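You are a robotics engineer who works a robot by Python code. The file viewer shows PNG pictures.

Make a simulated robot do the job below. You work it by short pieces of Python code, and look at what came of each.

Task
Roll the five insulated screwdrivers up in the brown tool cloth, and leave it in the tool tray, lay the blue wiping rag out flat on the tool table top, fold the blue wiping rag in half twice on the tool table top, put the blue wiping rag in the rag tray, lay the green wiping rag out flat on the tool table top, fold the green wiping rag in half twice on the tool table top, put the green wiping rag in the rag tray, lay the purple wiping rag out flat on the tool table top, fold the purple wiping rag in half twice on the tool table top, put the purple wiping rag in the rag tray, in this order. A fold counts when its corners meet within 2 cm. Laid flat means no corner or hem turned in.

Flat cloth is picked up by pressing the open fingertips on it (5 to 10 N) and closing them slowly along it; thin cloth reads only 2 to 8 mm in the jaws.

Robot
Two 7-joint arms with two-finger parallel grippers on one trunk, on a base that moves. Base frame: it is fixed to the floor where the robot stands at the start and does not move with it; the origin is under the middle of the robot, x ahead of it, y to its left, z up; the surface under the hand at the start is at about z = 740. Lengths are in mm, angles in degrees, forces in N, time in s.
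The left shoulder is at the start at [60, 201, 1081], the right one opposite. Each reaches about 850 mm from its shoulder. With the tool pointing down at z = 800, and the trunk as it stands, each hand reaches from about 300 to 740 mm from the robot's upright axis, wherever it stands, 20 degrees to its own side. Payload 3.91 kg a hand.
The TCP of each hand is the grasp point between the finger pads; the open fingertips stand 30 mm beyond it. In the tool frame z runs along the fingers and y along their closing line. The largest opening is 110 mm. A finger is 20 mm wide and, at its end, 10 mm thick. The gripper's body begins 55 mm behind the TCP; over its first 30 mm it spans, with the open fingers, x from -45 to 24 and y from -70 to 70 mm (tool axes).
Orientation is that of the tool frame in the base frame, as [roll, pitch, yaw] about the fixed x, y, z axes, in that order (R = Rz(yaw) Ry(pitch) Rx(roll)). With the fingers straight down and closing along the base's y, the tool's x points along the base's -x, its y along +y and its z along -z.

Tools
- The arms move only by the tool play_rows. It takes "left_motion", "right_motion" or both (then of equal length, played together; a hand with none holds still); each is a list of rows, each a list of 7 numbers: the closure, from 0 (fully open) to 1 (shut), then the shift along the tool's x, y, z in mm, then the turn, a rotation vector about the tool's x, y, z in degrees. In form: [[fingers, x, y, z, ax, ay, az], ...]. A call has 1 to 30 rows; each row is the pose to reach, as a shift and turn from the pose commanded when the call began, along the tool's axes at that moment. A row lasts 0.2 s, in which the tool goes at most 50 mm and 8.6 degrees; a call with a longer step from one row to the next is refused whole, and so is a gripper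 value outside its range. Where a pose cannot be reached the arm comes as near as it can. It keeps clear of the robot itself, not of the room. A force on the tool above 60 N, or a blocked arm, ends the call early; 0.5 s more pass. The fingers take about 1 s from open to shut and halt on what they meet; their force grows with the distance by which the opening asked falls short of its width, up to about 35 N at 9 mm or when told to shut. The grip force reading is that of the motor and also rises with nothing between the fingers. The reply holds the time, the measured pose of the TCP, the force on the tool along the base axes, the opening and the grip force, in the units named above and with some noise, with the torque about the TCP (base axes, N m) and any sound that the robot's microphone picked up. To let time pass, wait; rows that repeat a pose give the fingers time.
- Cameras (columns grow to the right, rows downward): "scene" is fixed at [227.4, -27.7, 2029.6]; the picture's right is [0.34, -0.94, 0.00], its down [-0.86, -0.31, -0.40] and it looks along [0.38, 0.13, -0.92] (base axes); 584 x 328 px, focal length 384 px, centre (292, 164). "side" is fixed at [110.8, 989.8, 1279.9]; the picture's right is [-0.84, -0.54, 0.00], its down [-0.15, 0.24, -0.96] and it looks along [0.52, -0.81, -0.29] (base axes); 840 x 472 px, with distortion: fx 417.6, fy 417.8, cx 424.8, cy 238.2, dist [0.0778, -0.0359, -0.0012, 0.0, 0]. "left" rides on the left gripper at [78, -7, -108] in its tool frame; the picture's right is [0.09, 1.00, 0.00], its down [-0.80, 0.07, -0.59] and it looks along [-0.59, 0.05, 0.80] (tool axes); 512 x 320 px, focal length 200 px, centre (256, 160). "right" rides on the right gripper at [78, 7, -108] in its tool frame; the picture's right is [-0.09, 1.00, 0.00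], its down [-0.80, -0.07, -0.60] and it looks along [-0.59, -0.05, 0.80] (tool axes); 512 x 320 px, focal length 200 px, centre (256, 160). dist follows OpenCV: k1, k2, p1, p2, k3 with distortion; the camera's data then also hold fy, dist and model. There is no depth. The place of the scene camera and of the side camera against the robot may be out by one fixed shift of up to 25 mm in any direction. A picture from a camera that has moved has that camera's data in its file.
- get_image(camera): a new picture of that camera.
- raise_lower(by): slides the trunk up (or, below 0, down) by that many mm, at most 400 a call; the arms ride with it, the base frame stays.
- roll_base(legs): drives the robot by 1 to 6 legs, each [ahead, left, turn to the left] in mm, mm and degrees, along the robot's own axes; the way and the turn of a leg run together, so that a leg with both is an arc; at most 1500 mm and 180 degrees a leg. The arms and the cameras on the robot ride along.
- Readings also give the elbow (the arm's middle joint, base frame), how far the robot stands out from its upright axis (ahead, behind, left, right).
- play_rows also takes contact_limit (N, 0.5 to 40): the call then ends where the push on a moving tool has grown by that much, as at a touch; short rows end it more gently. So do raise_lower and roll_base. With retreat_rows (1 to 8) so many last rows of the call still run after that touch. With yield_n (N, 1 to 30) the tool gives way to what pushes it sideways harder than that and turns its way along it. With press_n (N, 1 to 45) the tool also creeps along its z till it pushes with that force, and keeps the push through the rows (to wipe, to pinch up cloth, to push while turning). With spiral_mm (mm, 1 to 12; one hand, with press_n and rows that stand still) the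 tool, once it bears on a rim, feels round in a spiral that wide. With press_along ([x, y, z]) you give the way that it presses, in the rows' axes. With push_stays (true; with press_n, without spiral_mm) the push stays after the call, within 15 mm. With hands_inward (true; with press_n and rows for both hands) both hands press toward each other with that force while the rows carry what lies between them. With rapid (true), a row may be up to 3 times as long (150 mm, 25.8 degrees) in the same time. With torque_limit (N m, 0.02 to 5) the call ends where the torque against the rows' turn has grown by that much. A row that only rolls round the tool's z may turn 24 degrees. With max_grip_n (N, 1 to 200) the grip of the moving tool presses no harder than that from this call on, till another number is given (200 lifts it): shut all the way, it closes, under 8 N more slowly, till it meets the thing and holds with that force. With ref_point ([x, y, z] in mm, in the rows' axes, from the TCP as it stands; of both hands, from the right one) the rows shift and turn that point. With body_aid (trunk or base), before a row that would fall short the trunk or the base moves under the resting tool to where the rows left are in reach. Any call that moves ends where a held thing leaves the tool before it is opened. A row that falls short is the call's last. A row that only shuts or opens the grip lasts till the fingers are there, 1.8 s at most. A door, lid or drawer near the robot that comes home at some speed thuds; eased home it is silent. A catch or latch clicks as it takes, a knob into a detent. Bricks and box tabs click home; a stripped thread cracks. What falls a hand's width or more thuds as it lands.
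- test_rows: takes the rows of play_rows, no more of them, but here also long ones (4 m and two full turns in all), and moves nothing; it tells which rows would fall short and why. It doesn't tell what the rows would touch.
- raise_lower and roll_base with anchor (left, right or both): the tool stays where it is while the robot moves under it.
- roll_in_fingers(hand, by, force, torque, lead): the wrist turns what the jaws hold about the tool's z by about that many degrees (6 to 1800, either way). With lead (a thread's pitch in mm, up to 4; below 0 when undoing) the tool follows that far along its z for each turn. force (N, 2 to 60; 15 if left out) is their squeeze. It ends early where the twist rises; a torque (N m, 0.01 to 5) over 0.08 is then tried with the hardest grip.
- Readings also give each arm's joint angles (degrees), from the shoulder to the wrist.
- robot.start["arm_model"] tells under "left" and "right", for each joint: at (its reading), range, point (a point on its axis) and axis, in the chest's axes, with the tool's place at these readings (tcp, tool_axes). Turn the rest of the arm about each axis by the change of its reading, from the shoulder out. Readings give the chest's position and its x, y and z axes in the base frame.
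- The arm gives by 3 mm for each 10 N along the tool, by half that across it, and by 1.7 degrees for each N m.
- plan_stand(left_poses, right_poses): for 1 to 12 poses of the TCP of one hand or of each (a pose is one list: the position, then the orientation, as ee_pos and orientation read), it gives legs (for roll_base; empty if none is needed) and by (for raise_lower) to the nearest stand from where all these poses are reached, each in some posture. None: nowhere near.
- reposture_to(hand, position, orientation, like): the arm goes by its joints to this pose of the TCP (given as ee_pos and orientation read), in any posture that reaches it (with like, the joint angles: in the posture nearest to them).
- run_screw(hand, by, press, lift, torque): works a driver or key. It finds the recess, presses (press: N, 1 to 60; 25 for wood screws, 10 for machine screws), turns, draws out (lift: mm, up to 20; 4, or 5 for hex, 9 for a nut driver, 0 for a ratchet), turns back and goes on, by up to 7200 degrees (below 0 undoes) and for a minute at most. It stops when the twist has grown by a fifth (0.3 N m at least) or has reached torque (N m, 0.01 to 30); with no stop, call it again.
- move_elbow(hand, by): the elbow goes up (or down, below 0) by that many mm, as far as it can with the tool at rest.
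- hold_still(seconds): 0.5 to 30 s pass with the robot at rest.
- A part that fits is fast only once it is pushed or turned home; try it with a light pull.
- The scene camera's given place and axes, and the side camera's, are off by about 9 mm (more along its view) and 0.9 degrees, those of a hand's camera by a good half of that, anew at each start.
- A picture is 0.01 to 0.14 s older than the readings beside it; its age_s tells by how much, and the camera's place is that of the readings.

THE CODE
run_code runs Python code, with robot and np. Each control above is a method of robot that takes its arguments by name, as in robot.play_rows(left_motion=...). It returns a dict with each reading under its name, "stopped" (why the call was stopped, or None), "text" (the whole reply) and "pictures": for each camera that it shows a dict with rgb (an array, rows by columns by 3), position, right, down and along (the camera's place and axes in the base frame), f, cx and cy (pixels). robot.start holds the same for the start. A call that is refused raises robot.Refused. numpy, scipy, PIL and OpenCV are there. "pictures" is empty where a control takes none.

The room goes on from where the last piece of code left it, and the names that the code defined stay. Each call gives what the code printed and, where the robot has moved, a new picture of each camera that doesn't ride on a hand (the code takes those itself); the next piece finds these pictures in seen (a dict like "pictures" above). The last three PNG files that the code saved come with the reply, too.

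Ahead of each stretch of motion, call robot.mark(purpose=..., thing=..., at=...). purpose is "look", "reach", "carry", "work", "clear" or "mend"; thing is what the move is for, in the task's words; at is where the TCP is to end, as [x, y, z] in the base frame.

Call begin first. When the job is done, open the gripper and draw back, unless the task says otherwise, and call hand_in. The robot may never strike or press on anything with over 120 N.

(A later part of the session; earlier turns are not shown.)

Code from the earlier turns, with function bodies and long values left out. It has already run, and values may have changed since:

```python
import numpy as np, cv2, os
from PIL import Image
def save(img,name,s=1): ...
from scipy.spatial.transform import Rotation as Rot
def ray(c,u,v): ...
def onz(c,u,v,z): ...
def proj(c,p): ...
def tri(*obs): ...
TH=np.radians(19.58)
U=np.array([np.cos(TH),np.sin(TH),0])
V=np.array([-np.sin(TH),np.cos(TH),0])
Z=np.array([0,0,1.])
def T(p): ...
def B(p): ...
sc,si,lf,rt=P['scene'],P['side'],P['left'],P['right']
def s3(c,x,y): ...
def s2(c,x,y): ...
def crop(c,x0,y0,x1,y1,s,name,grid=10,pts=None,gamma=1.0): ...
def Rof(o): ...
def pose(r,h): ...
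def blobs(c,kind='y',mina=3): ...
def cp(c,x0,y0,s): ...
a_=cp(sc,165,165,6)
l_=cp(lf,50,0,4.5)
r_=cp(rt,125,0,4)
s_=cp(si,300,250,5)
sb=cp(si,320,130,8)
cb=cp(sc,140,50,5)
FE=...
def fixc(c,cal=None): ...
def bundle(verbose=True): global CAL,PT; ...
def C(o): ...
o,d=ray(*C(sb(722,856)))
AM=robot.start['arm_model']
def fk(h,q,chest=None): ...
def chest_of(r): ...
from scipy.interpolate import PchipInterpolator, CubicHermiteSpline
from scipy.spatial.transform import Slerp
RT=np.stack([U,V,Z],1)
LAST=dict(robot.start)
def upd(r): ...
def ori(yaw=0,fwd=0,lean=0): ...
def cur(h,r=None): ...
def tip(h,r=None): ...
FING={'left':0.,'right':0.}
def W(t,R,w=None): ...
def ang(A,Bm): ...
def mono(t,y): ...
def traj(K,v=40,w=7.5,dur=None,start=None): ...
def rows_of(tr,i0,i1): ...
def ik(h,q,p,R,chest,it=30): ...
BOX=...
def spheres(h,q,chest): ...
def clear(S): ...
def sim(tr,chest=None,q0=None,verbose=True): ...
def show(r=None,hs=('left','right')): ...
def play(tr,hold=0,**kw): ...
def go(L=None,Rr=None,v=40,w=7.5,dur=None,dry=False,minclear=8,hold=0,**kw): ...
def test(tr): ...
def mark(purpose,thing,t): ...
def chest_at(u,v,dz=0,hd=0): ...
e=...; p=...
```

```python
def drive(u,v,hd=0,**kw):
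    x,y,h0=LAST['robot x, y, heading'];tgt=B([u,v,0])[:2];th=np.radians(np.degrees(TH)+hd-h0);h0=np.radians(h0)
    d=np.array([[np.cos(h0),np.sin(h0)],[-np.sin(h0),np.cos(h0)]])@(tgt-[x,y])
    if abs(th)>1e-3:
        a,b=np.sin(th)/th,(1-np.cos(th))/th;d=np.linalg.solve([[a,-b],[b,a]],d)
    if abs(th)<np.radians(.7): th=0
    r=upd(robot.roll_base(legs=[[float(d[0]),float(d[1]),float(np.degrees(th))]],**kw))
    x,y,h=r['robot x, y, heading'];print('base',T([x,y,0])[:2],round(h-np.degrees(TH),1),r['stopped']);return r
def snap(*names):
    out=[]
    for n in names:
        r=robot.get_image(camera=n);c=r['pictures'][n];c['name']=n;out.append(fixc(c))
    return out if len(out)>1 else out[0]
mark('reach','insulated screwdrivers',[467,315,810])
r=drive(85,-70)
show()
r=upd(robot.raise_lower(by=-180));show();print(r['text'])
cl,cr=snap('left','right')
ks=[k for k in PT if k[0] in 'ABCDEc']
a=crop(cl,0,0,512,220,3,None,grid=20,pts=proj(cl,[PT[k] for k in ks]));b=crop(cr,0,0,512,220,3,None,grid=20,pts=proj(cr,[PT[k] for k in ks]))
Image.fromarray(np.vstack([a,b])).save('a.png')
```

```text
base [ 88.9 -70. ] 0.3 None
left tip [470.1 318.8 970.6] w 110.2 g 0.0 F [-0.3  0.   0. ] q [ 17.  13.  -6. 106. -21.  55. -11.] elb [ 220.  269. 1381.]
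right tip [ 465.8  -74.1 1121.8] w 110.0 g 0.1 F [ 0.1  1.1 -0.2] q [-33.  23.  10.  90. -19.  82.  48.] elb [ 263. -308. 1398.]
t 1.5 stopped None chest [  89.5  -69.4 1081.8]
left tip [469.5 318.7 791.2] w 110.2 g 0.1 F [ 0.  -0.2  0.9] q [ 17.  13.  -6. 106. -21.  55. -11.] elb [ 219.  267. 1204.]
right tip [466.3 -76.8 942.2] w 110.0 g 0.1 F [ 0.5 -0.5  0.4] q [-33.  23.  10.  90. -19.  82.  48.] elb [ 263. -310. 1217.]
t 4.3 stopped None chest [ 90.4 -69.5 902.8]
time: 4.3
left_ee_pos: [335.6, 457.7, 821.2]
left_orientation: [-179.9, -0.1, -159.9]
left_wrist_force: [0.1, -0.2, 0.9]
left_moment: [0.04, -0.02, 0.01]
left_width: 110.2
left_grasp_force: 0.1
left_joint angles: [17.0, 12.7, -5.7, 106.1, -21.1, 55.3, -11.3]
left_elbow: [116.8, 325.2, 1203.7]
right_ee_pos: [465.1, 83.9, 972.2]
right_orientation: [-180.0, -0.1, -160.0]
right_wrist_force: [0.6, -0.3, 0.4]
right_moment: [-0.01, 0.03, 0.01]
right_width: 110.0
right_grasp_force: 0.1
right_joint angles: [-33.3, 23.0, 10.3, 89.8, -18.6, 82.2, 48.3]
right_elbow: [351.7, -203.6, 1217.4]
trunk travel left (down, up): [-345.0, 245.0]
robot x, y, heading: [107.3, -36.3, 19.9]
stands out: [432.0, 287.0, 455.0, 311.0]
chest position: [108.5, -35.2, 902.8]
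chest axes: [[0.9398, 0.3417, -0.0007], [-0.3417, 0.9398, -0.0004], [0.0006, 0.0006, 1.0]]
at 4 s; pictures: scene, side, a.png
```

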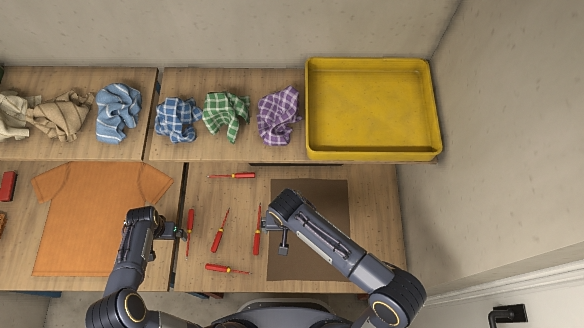

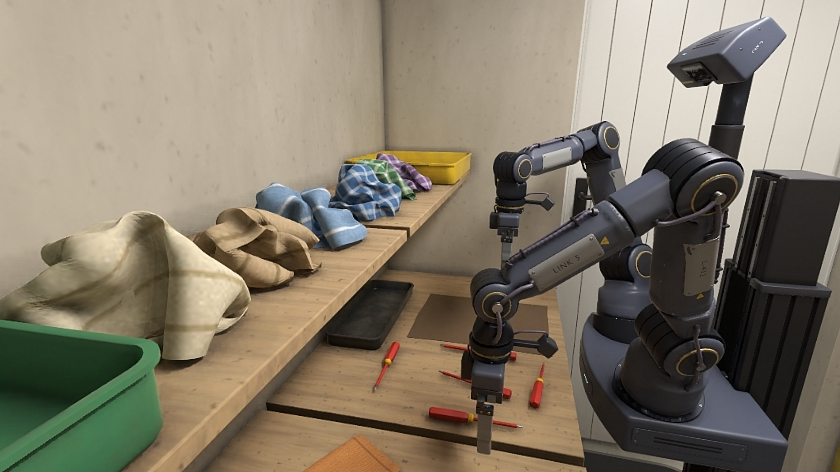

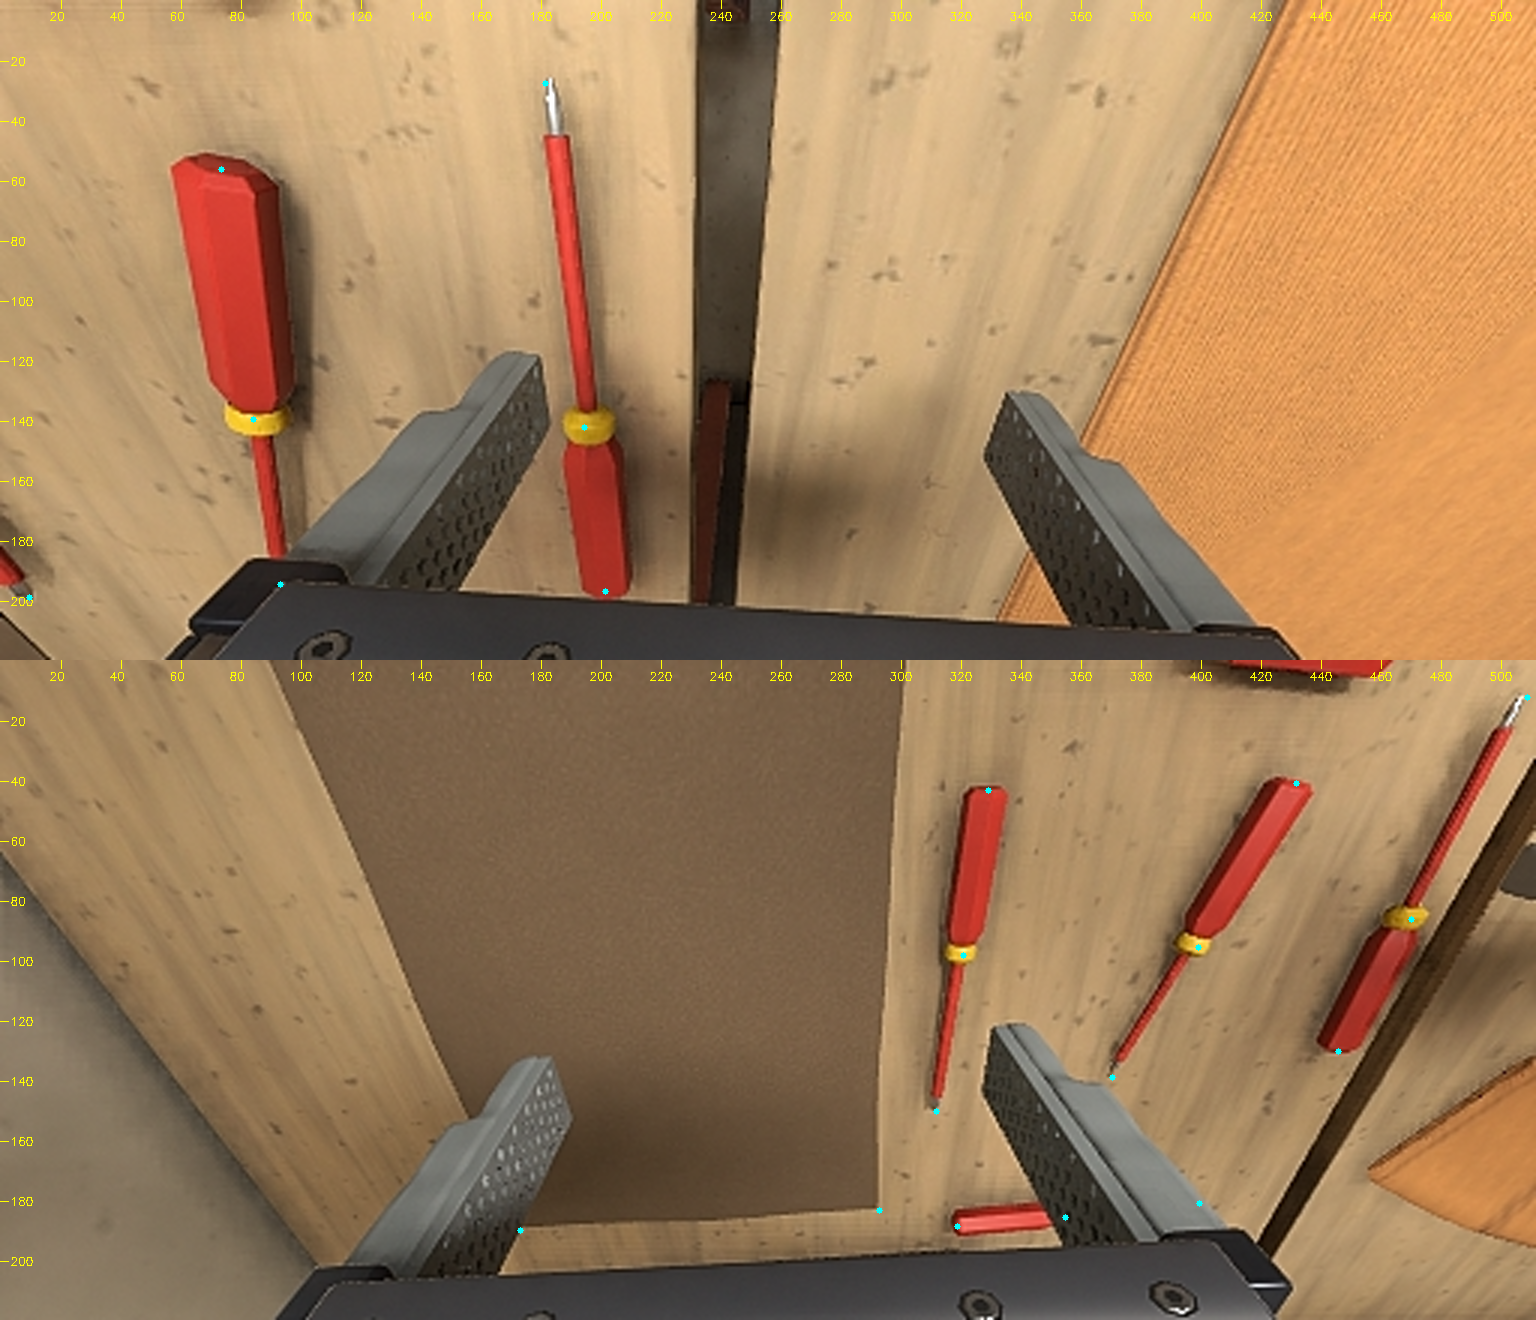

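```python
def sd(k,d=17):
    b=T(PT[k+'butt']);t=T(PT[k+'tip']);e=(t-b);e[2]=0;e/=np.linalg.norm(e)
    g=b+e*d;g[2]=744;return g,np.degrees(np.arctan2(e[1],e[0]))
def up(p,z): return np.array(p,float)+[0,0,z]
def grip(hs,w,n=1,**kw):
    f=float(np.clip(1-w/110,0,1));hs=[hs] if isinstance(hs,str) else hs
    r=upd(robot.play_rows(**{h+'_motion':[[f,0,0,0,0,0,0]]*n for h in hs},**kw))
    for h in hs: FING[h]=f
    return r
gA,aA=sd('A');gC,aC=sd('C');aC+=180
print(gA,aA,gC,aC)
L=[W(up(gC,32),ori(aC),48),W(gC,ori(aC),48)];Rr=[W(up(gA,40),ori(aA),48),W(gA,ori(aA),48)]
go(L,Rr,v=[40,18],dry=True)
mark('reach','insulated screwdrivers',up(gA,30))
r=go(L,Rr,v=[40,18]);show()
cl,cr=snap('left','right')
a=crop(cl,100,0,412,220,3,None,grid=20);b=crop(cr,100,0,412,220,3,None,grid=20)
Image.fromarray(np.hstack([a,b])).save('a.png')
```

```text
[444.6  29.1 744. ] -2.5236386401493816 [564.9 259.6 744. ] 0.6001277952247221
 sim left rows 9 clear (43, 'wrist-shelf', 5) ikerr 0.3 q [ 10.  30.  -3.  94. -23.  53.   1.] elbow [ 315.  260. 1166.]
 sim right rows 9 clear (82, 'body-table', 9) ikerr 0.2 q [-41.  48.   7.  98. -25.  52.  67.] elbow [ 340. -194. 1171.]
 arms (101, 'body/body', 6)
TEXT ["left joints allow a turn about the tool's z of: [190.0, -220.0]", "right joints allow a turn about the tool's z of: [170.0, -270.0]"]
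left tip [563.5 259.  744.1] w 48.2 g 0.0 F [-0.1  0.  -0.3] q [ 10.  30.  -4.  95. -22.  53.   1.] elb [ 315.  262. 1166.]
right tip [443.9  28.4 741.5] w 47.7 g 0.1 F [-0.1  0.3  0. ] q [-41.  48.   6.  98. -24.  51.  67.] elb [ 338. -194. 1170.]
t 7.2 stopped None chest [ 90.6 -69.4 902.7]
at 7 s; pictures: scene, side, a.png
```

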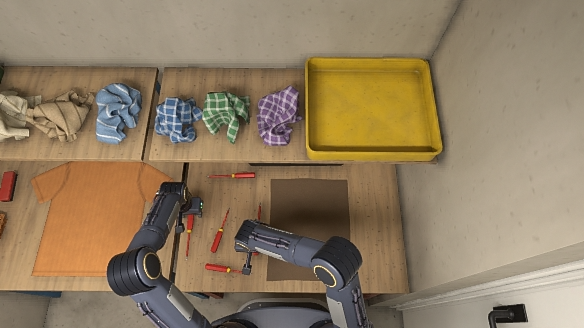

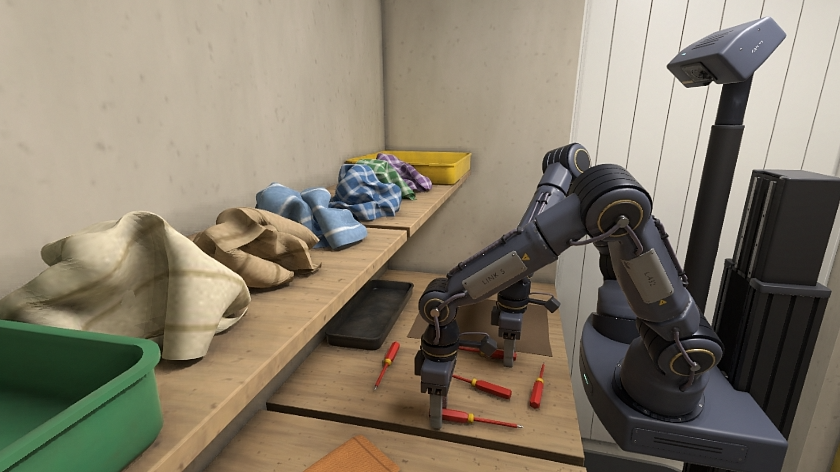

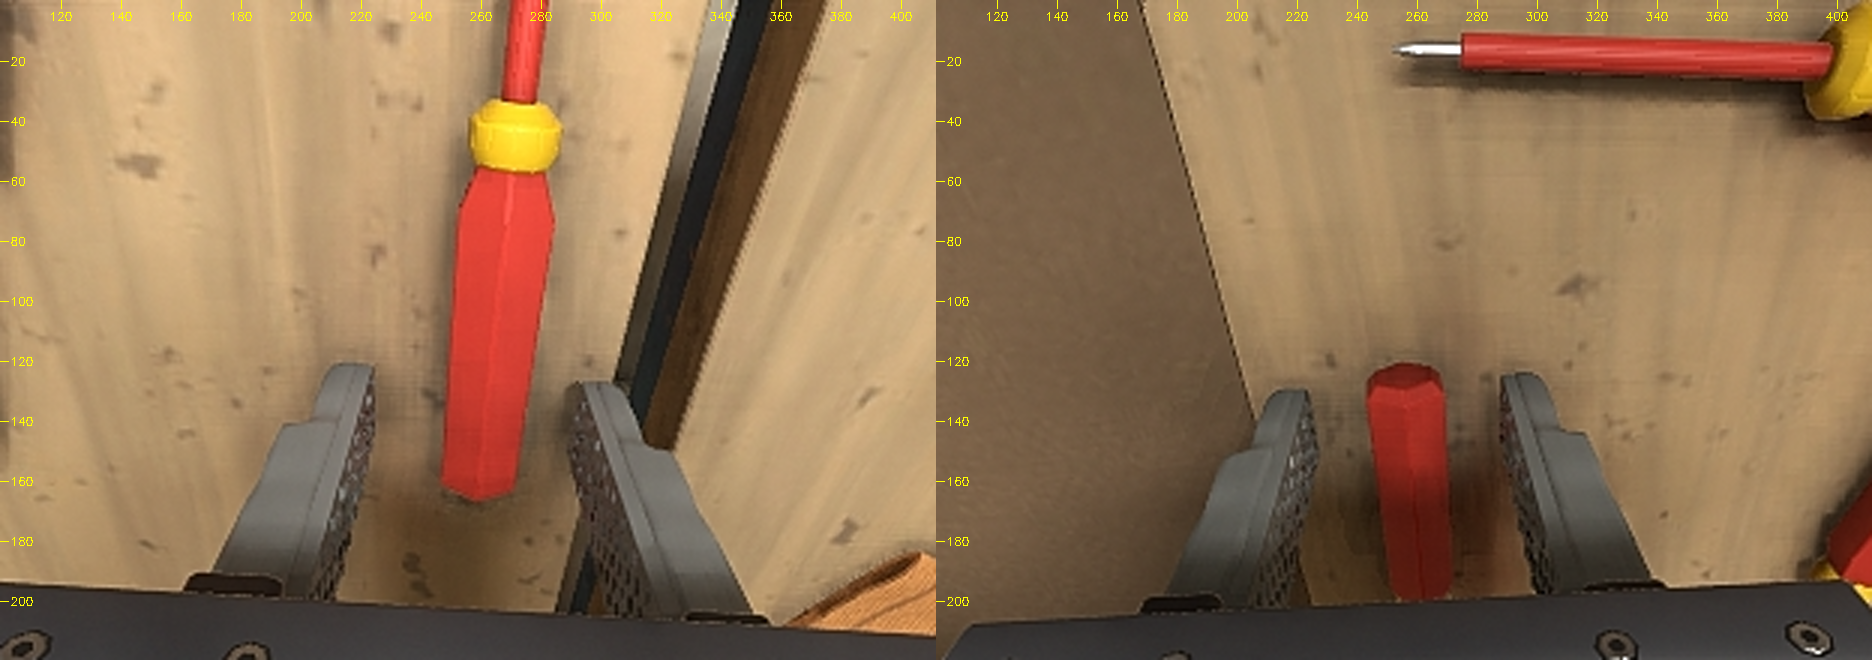

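```python
meas=cur
CMD={}
def cur(h,r=None):
    if r is None and h in CMD: return CMD[h][0].copy(),CMD[h][1].copy()
    p,R=pose(r or LAST,h); return T(p),RT.T@R
def mtip(h): return tip(h,LAST)
def settle(h,p,R,r,k=.4):
    pm,Rm=cur(h,r);F=np.linalg.norm(r[h+'_wrist_force'])
    if r['stopped'] or np.linalg.norm(pm-p)>8 or ang(R,Rm)>3: CMD[h]=(pm,Rm)
    elif F>4: CMD[h]=(p,R)
    else: CMD[h]=(p+k*(pm-p),R@Rot.from_rotvec(k*Rot.from_matrix(R.T@Rm).as_rotvec()).as_matrix())
def play(tr,hold=0,**kw):
    hs=list(tr);N=len(tr[hs[0]][0])-1;i0=0
    nch=int(np.ceil((N+hold)/30));step=int(np.ceil(N/nch))
    while i0<N:
        i1=min(N,i0+step);a={h+'_motion':rows_of(tr[h],i0,i1) for h in hs}
        if i1==N and hold:
            for k in a: a[k]+=[a[k][-1]]*hold
        r=upd(robot.play_rows(**a,**kw))
        for h in hs: FING[h]=float(tr[h][2][i1])
        if r['stopped']: print('STOPPED',r['stopped']);break
        i0=i1
    for h in hs: settle(h,tr[h][0][i1],tr[h][1][i1],r)
    extra=[l for l in r['text'].split('\n') if not any(l.startswith(s) for s in('left_','right_','time','trunk','robot x','stands','chest','left joints','right joints'))]
    if extra: print('TEXT',extra)
    return r
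for h,k in(('left',L[-1]),('right',Rr[-1])): settle(h,k[0],k[1],LAST,.6)
r=grip(['left','right'],0);show();print(r['text'])
```

```text
left tip [563.6 258.8 744.2] w 19.3 g 34.9 F [-0.  -0.1  0.6] q [ 10.  30.  -4.  95. -22.  53.   1.] elb [ 315.  262. 1166.]
right tip [443.8  27.3 741.9] w 19.8 g 34.9 F [-0.8 -0.4 -0.5] q [-41.  48.   7.  99. -24.  51.  67.] elb [ 338. -192. 1168.]
t 8.6 stopped None chest [ 90.6 -69.4 902.7]
time: 8.6
left_ee_pos: [444.3, 432.8, 774.2]
left_orientation: [-179.8, -0.1, -159.9]
left_wrist_force: [0.0, -0.1, 0.6]
left_mean force: [0.0, -0.05, 0.14]
left_moment: [0.01, -0.02, 0.02]
left_width: 19.3
left_grasp_force: 34.9
left_joint angles: [9.5, 30.0, -3.7, 94.8, -22.2, 52.9, 0.6]
left_elbow: [208.8, 352.5, 1165.9]
right_ee_pos: [409.1, 174.4, 771.9]
right_orientation: [179.8, -0.2, -162.8]
right_wrist_force: [-0.6, -0.6, -0.5]
right_mean force: [-0.04, 0.07, -0.24]
right_moment: [0.03, 0.0, 0.01]
right_width: 19.8
right_grasp_force: 34.9
right_joint angles: [-41.0, 47.9, 6.6, 98.6, -23.9, 51.1, 66.8]
right_elbow: [383.2, -68.0, 1167.6]
left joints allow a turn about the tool's z of: [190.0, -220.0]
right joints allow a turn about the tool's z of: [170.0, -270.0]
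trunk travel left (down, up): [-345.0, 245.0]
robot x, y, heading: [107.3, -36.3, 19.9]
stands out: [521.0, 287.0, 389.0, 298.0]
chest position: [108.6, -35.0, 902.7]
chest axes: [[0.9398, 0.3417, -0.001], [-0.3417, 0.9398, -0.0005], [0.0007, 0.0008, 1.0]]
at 9 s; pictures: scene, side
```

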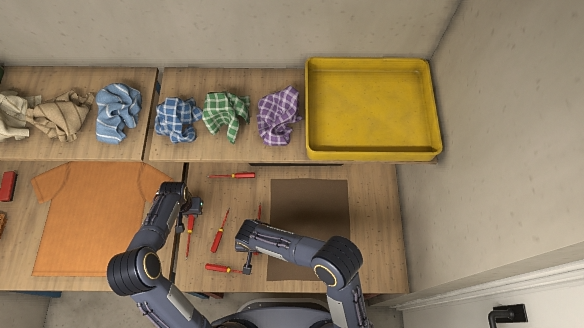

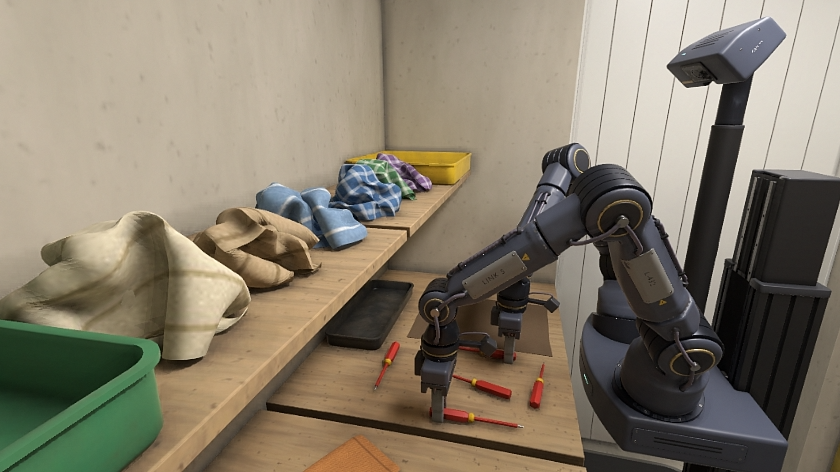

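```python
tl,tr_=tip('left'),tip('right');print(tl,tr_)
pC=np.array([582,-59,tl[2]+2.5]);pA=np.array([600,-239,tr_[2]+2.5])
L=[W(up(tl,32),ori(aC+3)),W([565,90,tl[2]+42],ori(62)),W(up(pC,26),ori(90)),W(pC,ori(90))]
Rr=[W(up(tr_,32),ori(aA+3)),W([525,-140,tr_[2]+42],ori(60)),W(up(pA,26),ori(90)),W(pA,ori(90))]
go(L,Rr,v=[25,40,40,14],dry=True)
mark('carry','insulated screwdrivers',up(pC,30))
r=go(L,Rr,v=[25,40,40,14]);show()
cl,cr=snap('left','right')
a=crop(cl,100,0,412,220,3,None,grid=20);b=crop(cr,100,0,412,220,3,None,grid=20)
Image.fromarray(np.hstack([a,b])).save('a.png')
```

```text
[564.1 259.3 744.1] [444.2  28.7 742.5]
 sim left rows 18 clear (34, 'wrist-shelf', 10) ikerr 0.3 q [-36.  50. -15.  85.  -8.  55. 120.] elbow [ 358.   68. 1159.]
 sim right rows 18 clear (22, 'upper-wallR', 16) ikerr 0.3 q [  8.  41.  22.  91. -39.  61. -58.] elbow [ 370. -386. 1132.]
 arms (27, 'cam/flange', 16)
left tip [583.2 -59.3 745.4] w 19.3 g 34.9 F [-0.1  0.  -1.3] q [-36.  50. -16.  85.  -7.  55. 119.] elb [ 357.   63. 1158.]
right tip [ 598.6 -237.8  743.9] w 19.8 g 35.1 F [0.  0.6 0.8] q [  8.  40.  21.  92. -39.  60. -57.] elb [ 368. -385. 1134.]
t 13.4 stopped None chest [ 90.7 -70.2 902.6]
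at 13 s; pictures: scene, side, a.png
```

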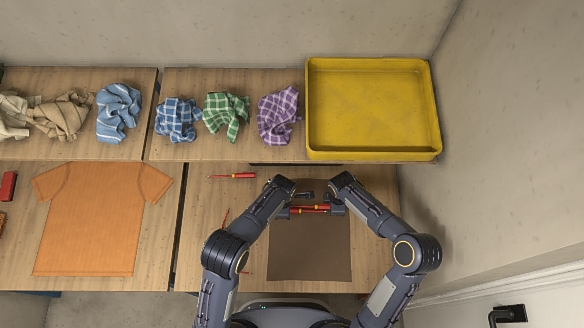

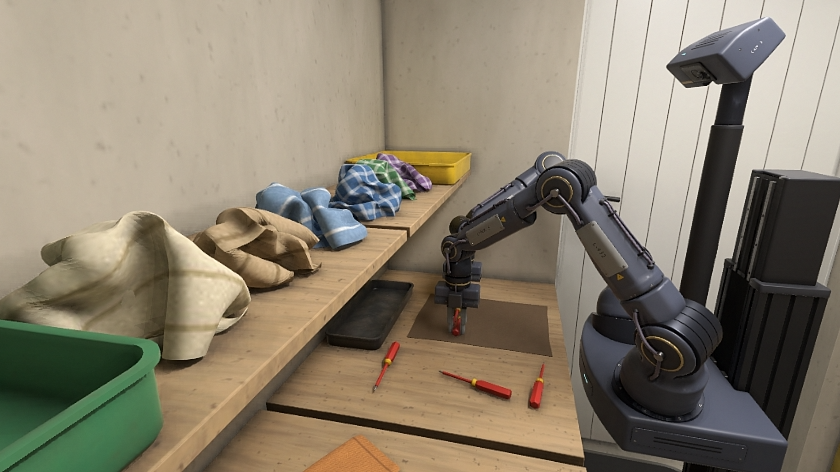

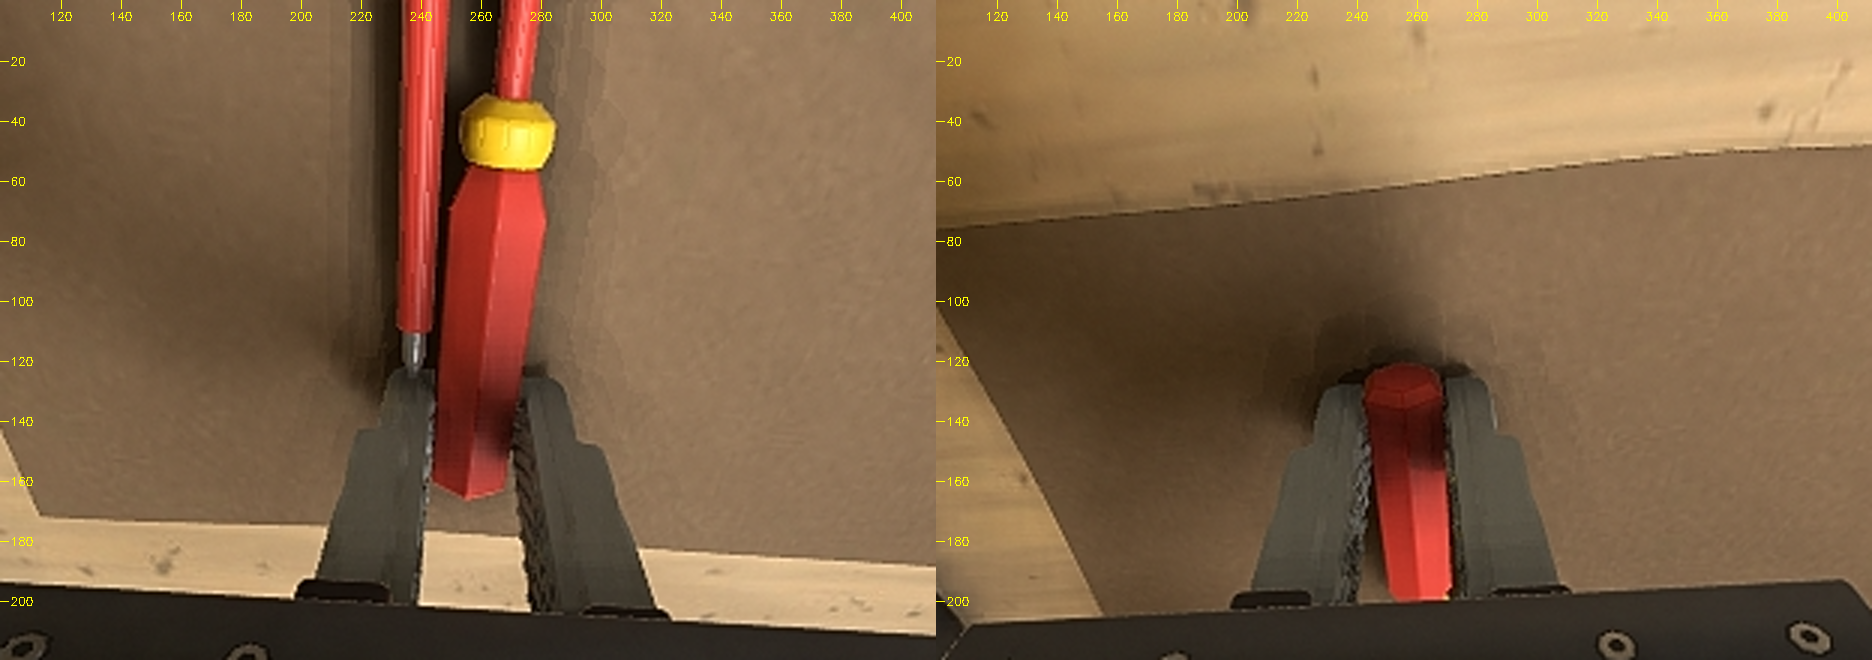

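```python
tl,tr_=tip('left'),tip('right')
gE,aE=sd('E');print(gE,aE)
for fw in (0,10):
    RE=ori(aE,fw);gE2=gE+[-8*np.sin(np.radians(fw)),0,fw*.25]
    L=[W(up(tl,30),ori(90),29),W([650,10,778],ori(aE,fw),40),W(gE2-22*RE[:,2],RE,40),W(gE2,RE,40)]
    for pk in ([420,-340,800],[470,-350,800]):
        Rr=[W(up(tr_,30),ori(90),29),W([530,-280,790],ori(90),40),W(pk,ori(90),40),None]
        print(fw,pk);go(L,Rr,v=[25,40,30,14],dry=True)
```

```text
[710.9  63.1 744. ] 91.90804978418224
0 [420, -340, 800]
 sim left rows 11 clear (-1, 'fore-shelf', 7) ikerr 0.2 q [-17.  59. -17.  57.  -6.  68. 102.] elbow [ 425.  113. 1095.]
 sim right rows 11 clear (2, 'upper-wallR', 4) ikerr 0.1 q [ 26.   4.  23. 124. -27.  55. -77.] elbow [ 171. -396. 1215.]
 arms (26, 'cam/flange', 1)
0 [470, -350, 800]
 sim left rows 10 clear (-1, 'fore-shelf', 6) ikerr 0.2 q [-17.  59. -17.  57.  -6.  68. 102.] elbow [ 425.  113. 1095.]
 sim right rows 10 clear (3, 'upper-wallR', 4) ikerr 0.1 q [ 26.  12.  23. 114. -30.  58. -76.] elbow [ 214. -413. 1202.]
 arms (26, 'cam/flange', 1)
10 [420, -340, 800]
 sim left rows 11 clear (8, 'fore-shelf', 7) ikerr 0.2 q [-20.  52. -18.  71.  -9.  52. 105.] elbow [ 400.  117. 1127.]
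 sim right rows 11 clear (2, 'upper-wallR', 4) ikerr 0.1 q [ 26.   4.  23. 124. -27.  55. -77.] elbow [ 171. -396. 1215.]
 arms (26, 'cam/flange', 1)
10 [470, -350, 800]
 sim left rows 10 clear (9, 'fore-shelf', 7) ikerr 0.2 q [-20.  52. -18.  71.  -9.  52. 105.] elbow [ 400.  117. 1127.]
 sim right rows 10 clear (2, 'upper-wallR', 4) ikerr 0.3 q [ 26.  12.  23. 114. -30.  58. -76.] elbow [ 214. -413. 1202.]
 arms (26, 'cam/flange', 1)
at 13 s; pictures: none, as the robot has not moved
```

```python
def fx(n):
    c=dict(seen[n]);c['name']=n;return fixc(c)
def overlay(c,r,box,s,name):
    im=crop(c,*box,s,None,grid=0)
    for h in('left','right'):
        for p,rad,n in spheres(h,r[h+'_joint angles'],chest_of(r)):
            q=proj(c,B(p))[0];d=(B(p)-c['position'])@c['along']
            cv2.circle(im,(int((q[0]-box[0]+.5)*s),int((q[1]-box[1]+.5)*s)),int(rad*c['f']/d*s),(0,255,0),1)
    for k in('shelf','table'):
        lo,hi=BOX[k]
        for z in (lo[2],hi[2]):
            q=proj(c,B(np.array([[lo[0],v,z] for v in np.linspace(-470,290,30)])))
            cv2.polylines(im,[((q-box[:2]+.5)*s).astype(np.int32)],False,(255,0,0),1)
    q=proj(c,B(np.array([[305,-476,z] for z in np.linspace(740,1500,30)])));cv2.polylines(im,[((q-box[:2]+.5)*s).astype(np.int32)],False,(255,0,0),1)
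    Image.fromarray(im).save(name)
overlay(fixc(si),robot.start,(400,0,840,400),3,'a.png')
overlay(fx('scene'),LAST,(180,140,584,328),4,'b.png')
```

```text
at 13 s; pictures: a.png, b.png
```

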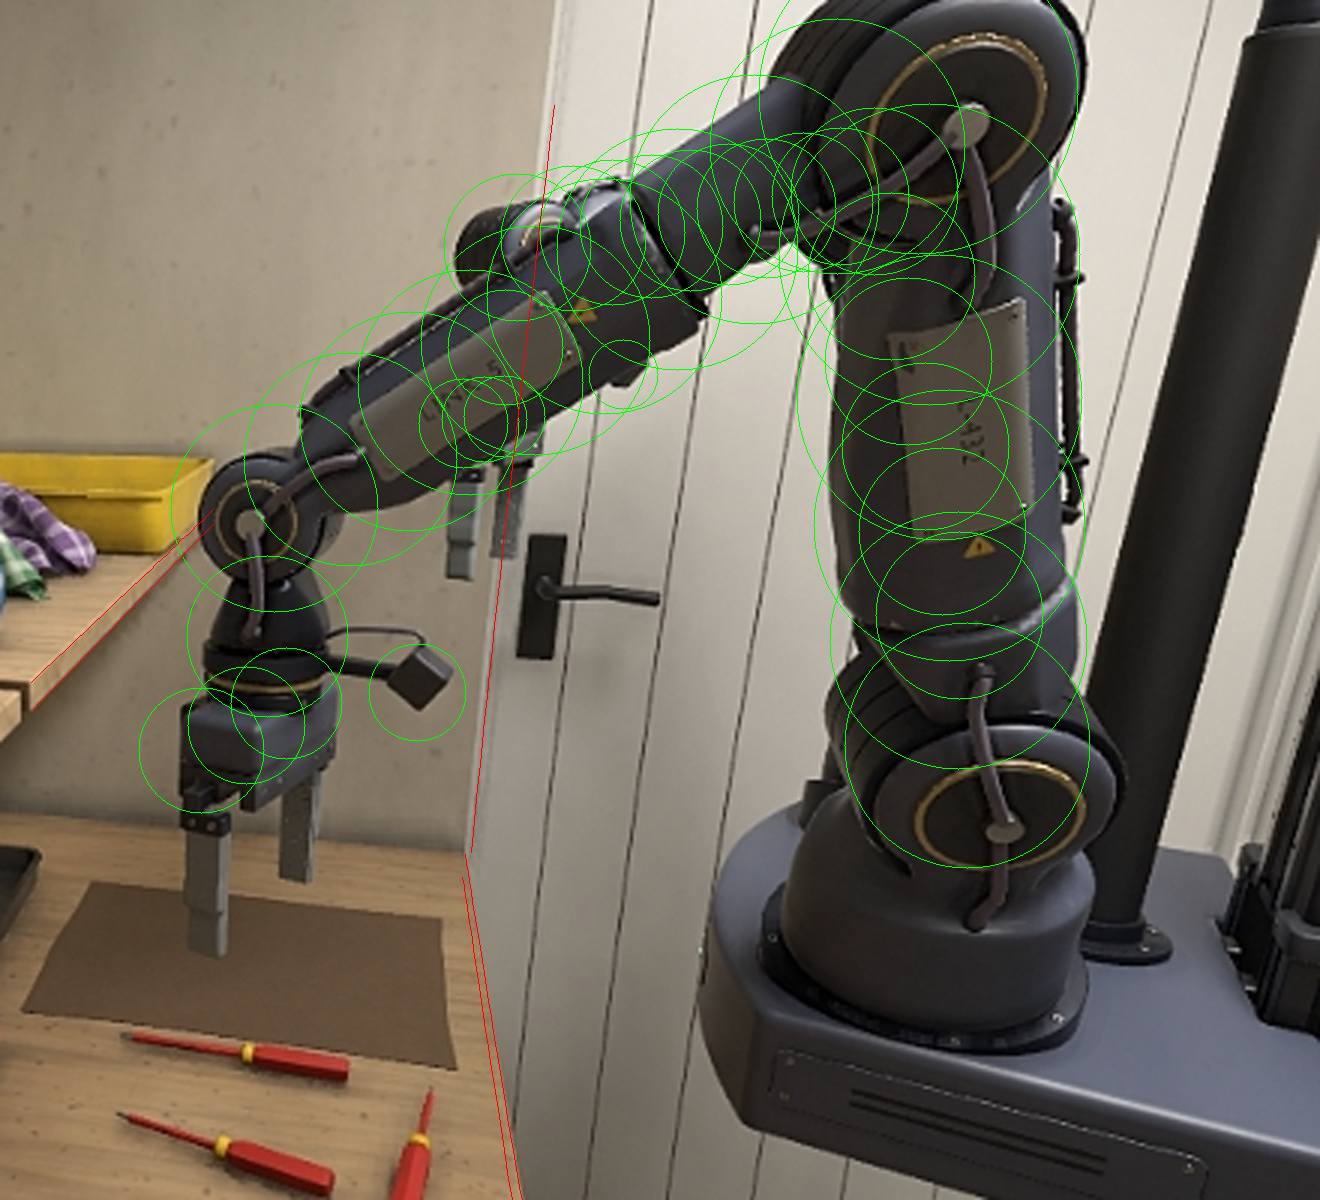

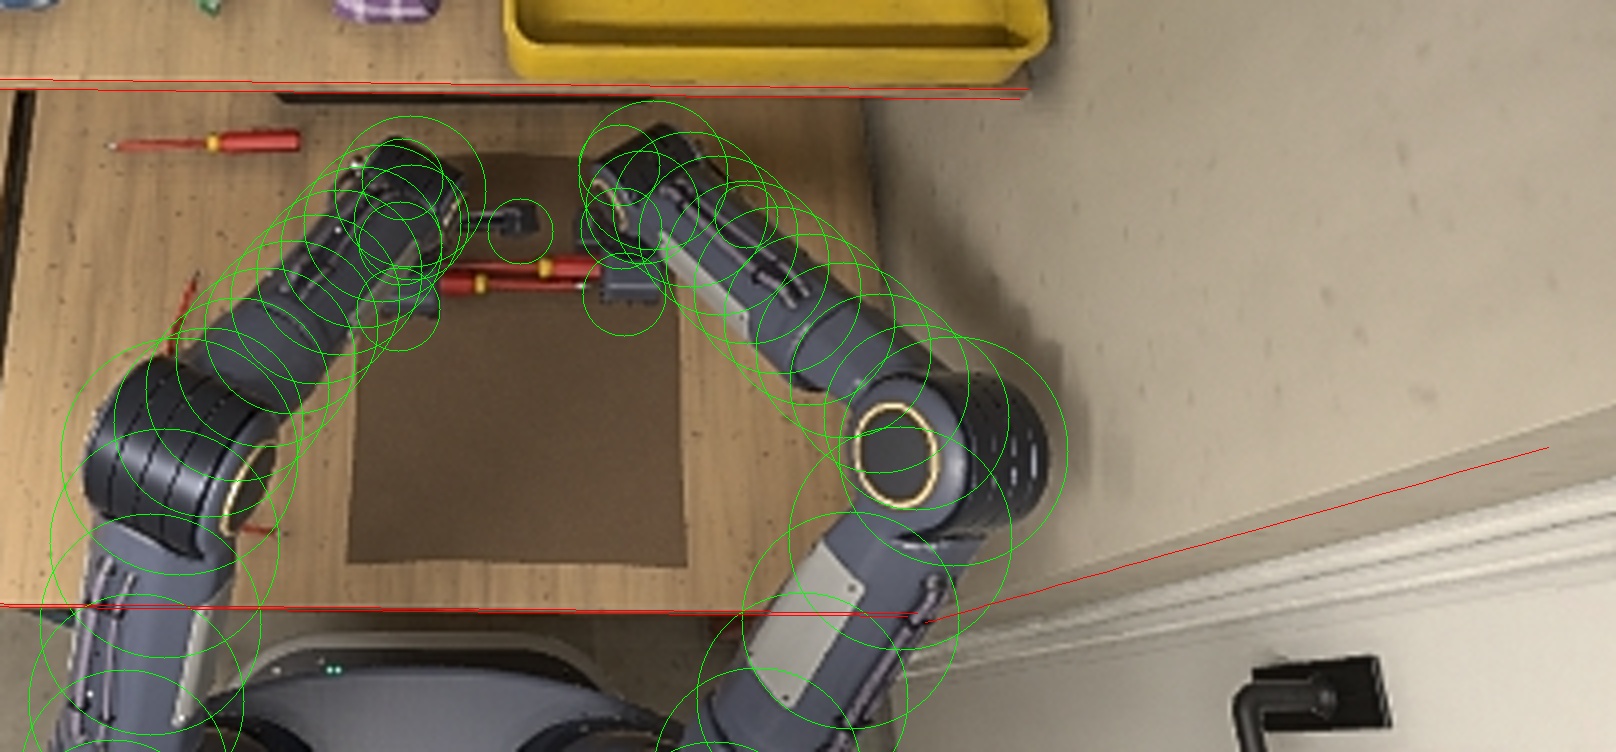

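```python
def spheres(h,q,chest):
    t,R,pts,ax=fk(h,q,chest);S=[]
    for a in np.linspace(0,1,6): S.append((pts[1]+(pts[3]-pts[1])*a,66,'upper'))
    for a in np.linspace(0.1,.85,8): S.append((pts[3]+(pts[5]-pts[3])*a,53-9*a,'fore'))
    S.append((pts[5],48,'wrist'));S.append((pts[6],40,'flange'))
    for y in(-50,0,50): S.append((t+R@[-10,y,-82],32,'body'))
    S.append((t+R@[83,0,-113],22,'cam'))
    return [(T(c),r,n) for c,r,n in S]
RE=ori(aE,10);gE2=gE+[-1.5,0,2.5]
L=[W(up(tl,28),ori(90),29),W([640,5,776],ori(aE,10),40),W(gE2-22*RE[:,2],RE,40),W(gE2,RE,40)]
Rr=[W(up(tr_,28),ori(90),29),W([510,-245,790],ori(80),40),W([420,-290,800],ori(70),40),W([400,-305,800],ori(70),40)]
go(L,Rr,v=[25,40,30,14],dry=True)
mark('clear','insulated screwdrivers',up(tl,60))
grip(['left','right'],29)
mark('reach','insulated screwdrivers',up(gE2,30))
r=go(L,Rr,v=[25,40,30,14]);show()
cl=snap('left')
crop(cl,0,0,512,220,3,'a.png',grid=20)
```

```text
sim left rows 10 clear (19, 'fore-shelf', 7) ikerr 0.1 q [-20.  52. -18.  71.  -9.  52. 105.] elbow [ 400.  117. 1127.]
 sim right rows 10 clear (17, 'upper-wallR', 4) ikerr 0.1 q [ 17.   2.  20. 128. -26.  54. -50.] elbow [ 162. -390. 1218.]
 arms (38, 'cam/flange', 1)
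left tip [708.5  62.1 746. ] w 39.8 g 0.1 F [-0.7 -0.3 -0.1] q [-20.  52. -17.  71. -10.  51. 105.] elb [ 401.  118. 1129.]
right tip [ 399.3 -302.9  800.4] w 39.7 g 0.0 F [ 0.4  0.2 -0.7] q [ 15.   1.  19. 129. -26.  54. -50.] elb [ 161. -388. 1217.]
t 17.4 stopped None chest [ 90.5 -70.1 902.9]
at 17 s; pictures: scene, side, a.png
```

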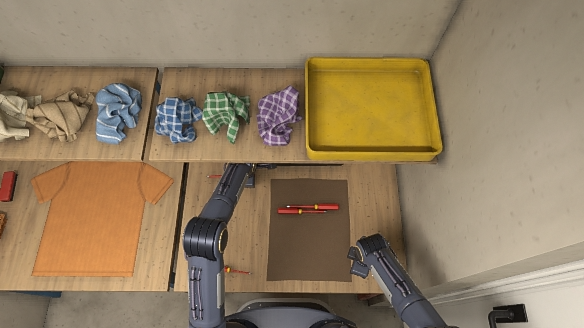

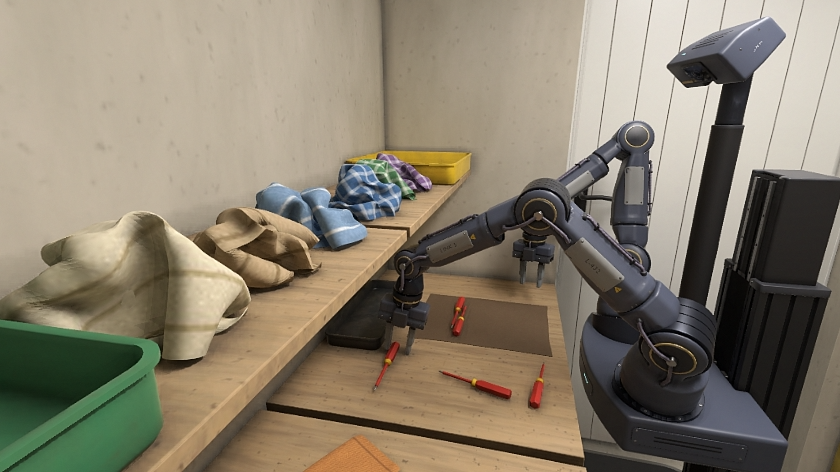

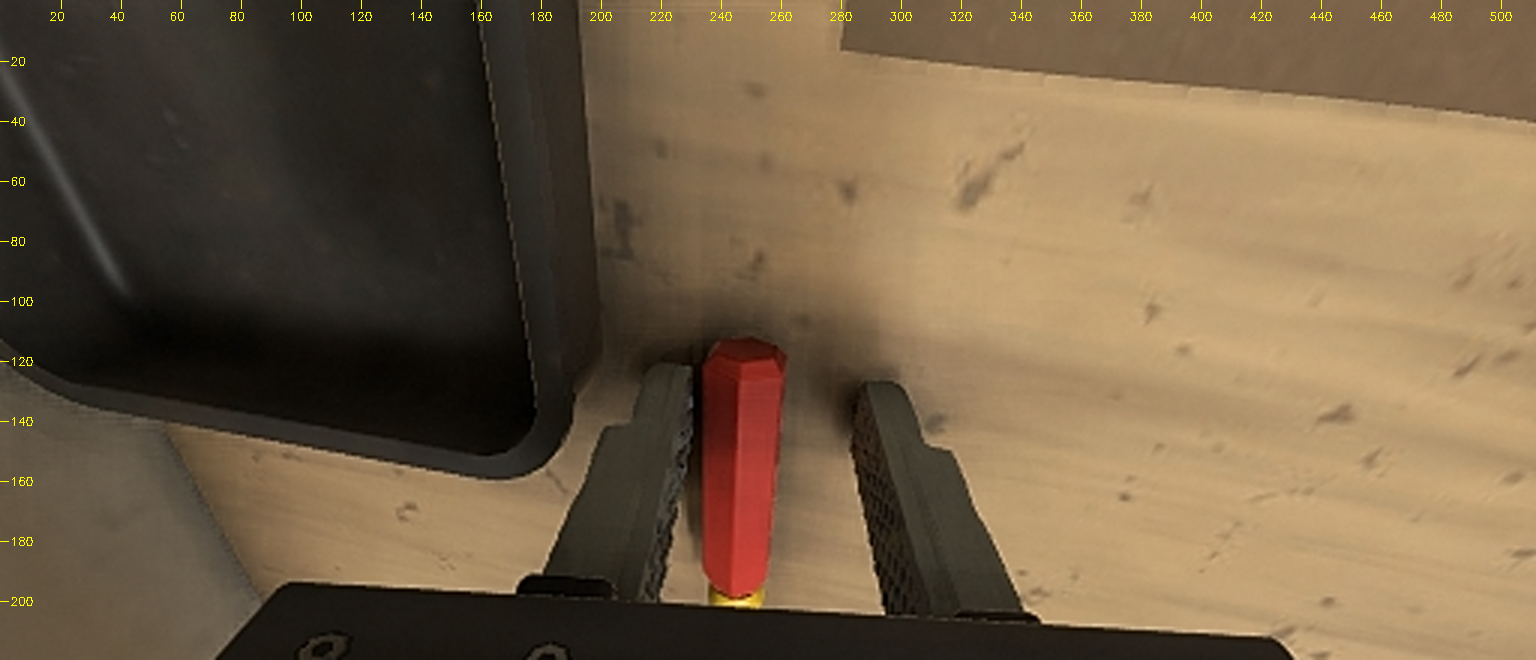

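```python
r=grip('left',0);show(hs=['left'])
tl=tip('left');pE=np.array([563,-236,748])
L=[W(tl+[-6,0,24],ori(aE,10)),W([600,-70,790],ori(90,6)),W(up(pE,28),ori(90)),W(pE,ori(90))]
go(L,v=[25,40,40,14],dry=True)
if 17<r['left_width']<24:
    mark('carry','insulated screwdrivers',up(pE,30))
    r=go(L,v=[25,40,40,14]);show(hs=['left'])
    cl,cr=snap('left','right')
    a=crop(cl,100,0,412,220,3,None,grid=20);b=crop(cr,100,0,412,220,3,None,grid=20)
    Image.fromarray(np.hstack([a,b])).save('a.png')
```

```text
left tip [708.1  61.8 745.5] w 19.5 g 35.0 F [-0.4 -0.2  0.3] q [-20.  52. -17.  71. -10.  51. 105.] elb [ 401.  118. 1129.]
t 18.3 stopped None chest [ 90.5 -70.1 902.9]
 sim left rows 14 clear (17, 'fore-shelf', 2) ikerr 0.2 q [-48.  67. -12.  61.  -4.  66. 134.] elbow [ 356.  -39. 1108.]
 arms (46, 'body/body', 11)
left tip [ 561.4 -236.1  745.8] w 19.5 g 34.3 F [-0.8 -0.7 -0.5] q [-48.  67. -12.  61.  -4.  66. 134.] elb [ 356.  -38. 1108.]
t 21.5 stopped None chest [ 91.  -70.6 901.9]
at 22 s; pictures: scene, side, a.png
```

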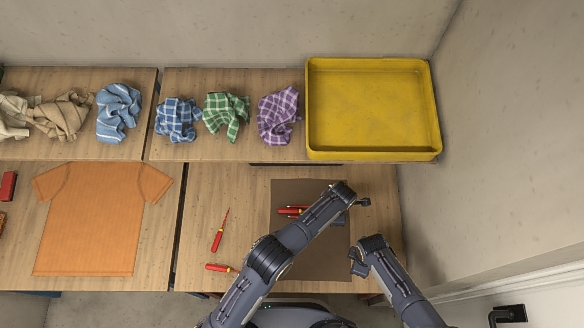

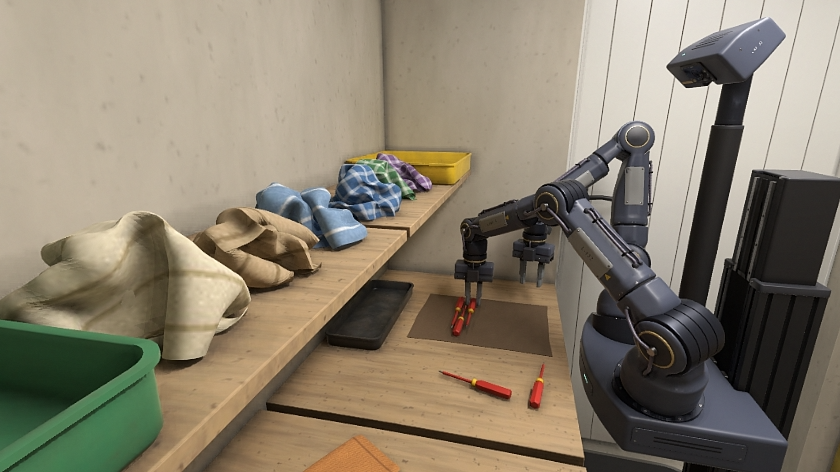

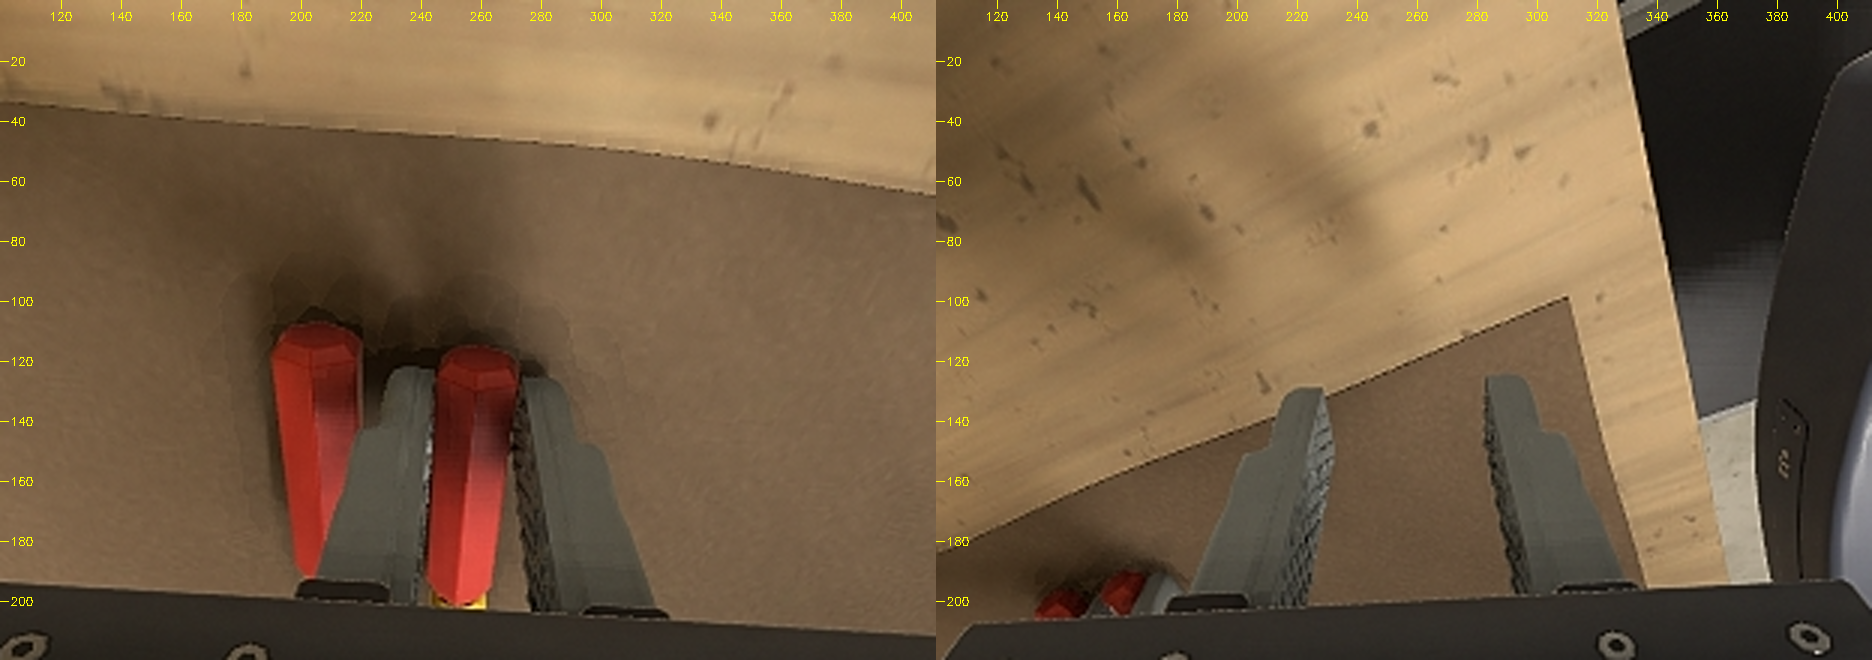

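```python
tl=tip('left');gD,aD=sd('D');aD+=180;print(gD,aD)
L=[W(up(tl,28),ori(90),28),W([490,-40,795],ori(86),46),W(up(gD,32),ori(aD),46),W(gD,ori(aD),46)]
go(L,v=[25,42,40,16],dry=True)
mark('clear','insulated screwdrivers',up(tl,60));grip('left',28)
mark('reach','insulated screwdrivers',up(gD,30))
r=go(L,v=[25,42,40,16]);show(hs=['left'])
cl,cs=snap('left','scene')
a=crop(cl,100,0,412,220,3,None,grid=20);b=crop(cs,250,170,360,280,6,None)
Image.fromarray(np.hstack([a,b])).save('a.png')
```

```text
[387.2 175.5 744. ] 81.288908248621
 sim left rows 17 clear (50, 'wrist-shelf', 3) ikerr 0.3 q [-26.   9. -31. 134. -25.  39.  95.] elbow [ 198.  223. 1223.]
 arms (46, 'body/body', 2)
left tip [388.4 174.4 742.6] w 45.4 g 0.0 F [0.  0.3 0.2] q [-25.  10. -30. 134. -25.  38.  96.] elb [ 202.  222. 1222.]
t 27.2 stopped None chest [ 90.2 -68.4 902.4]
at 27 s; pictures: scene, side, a.png
```

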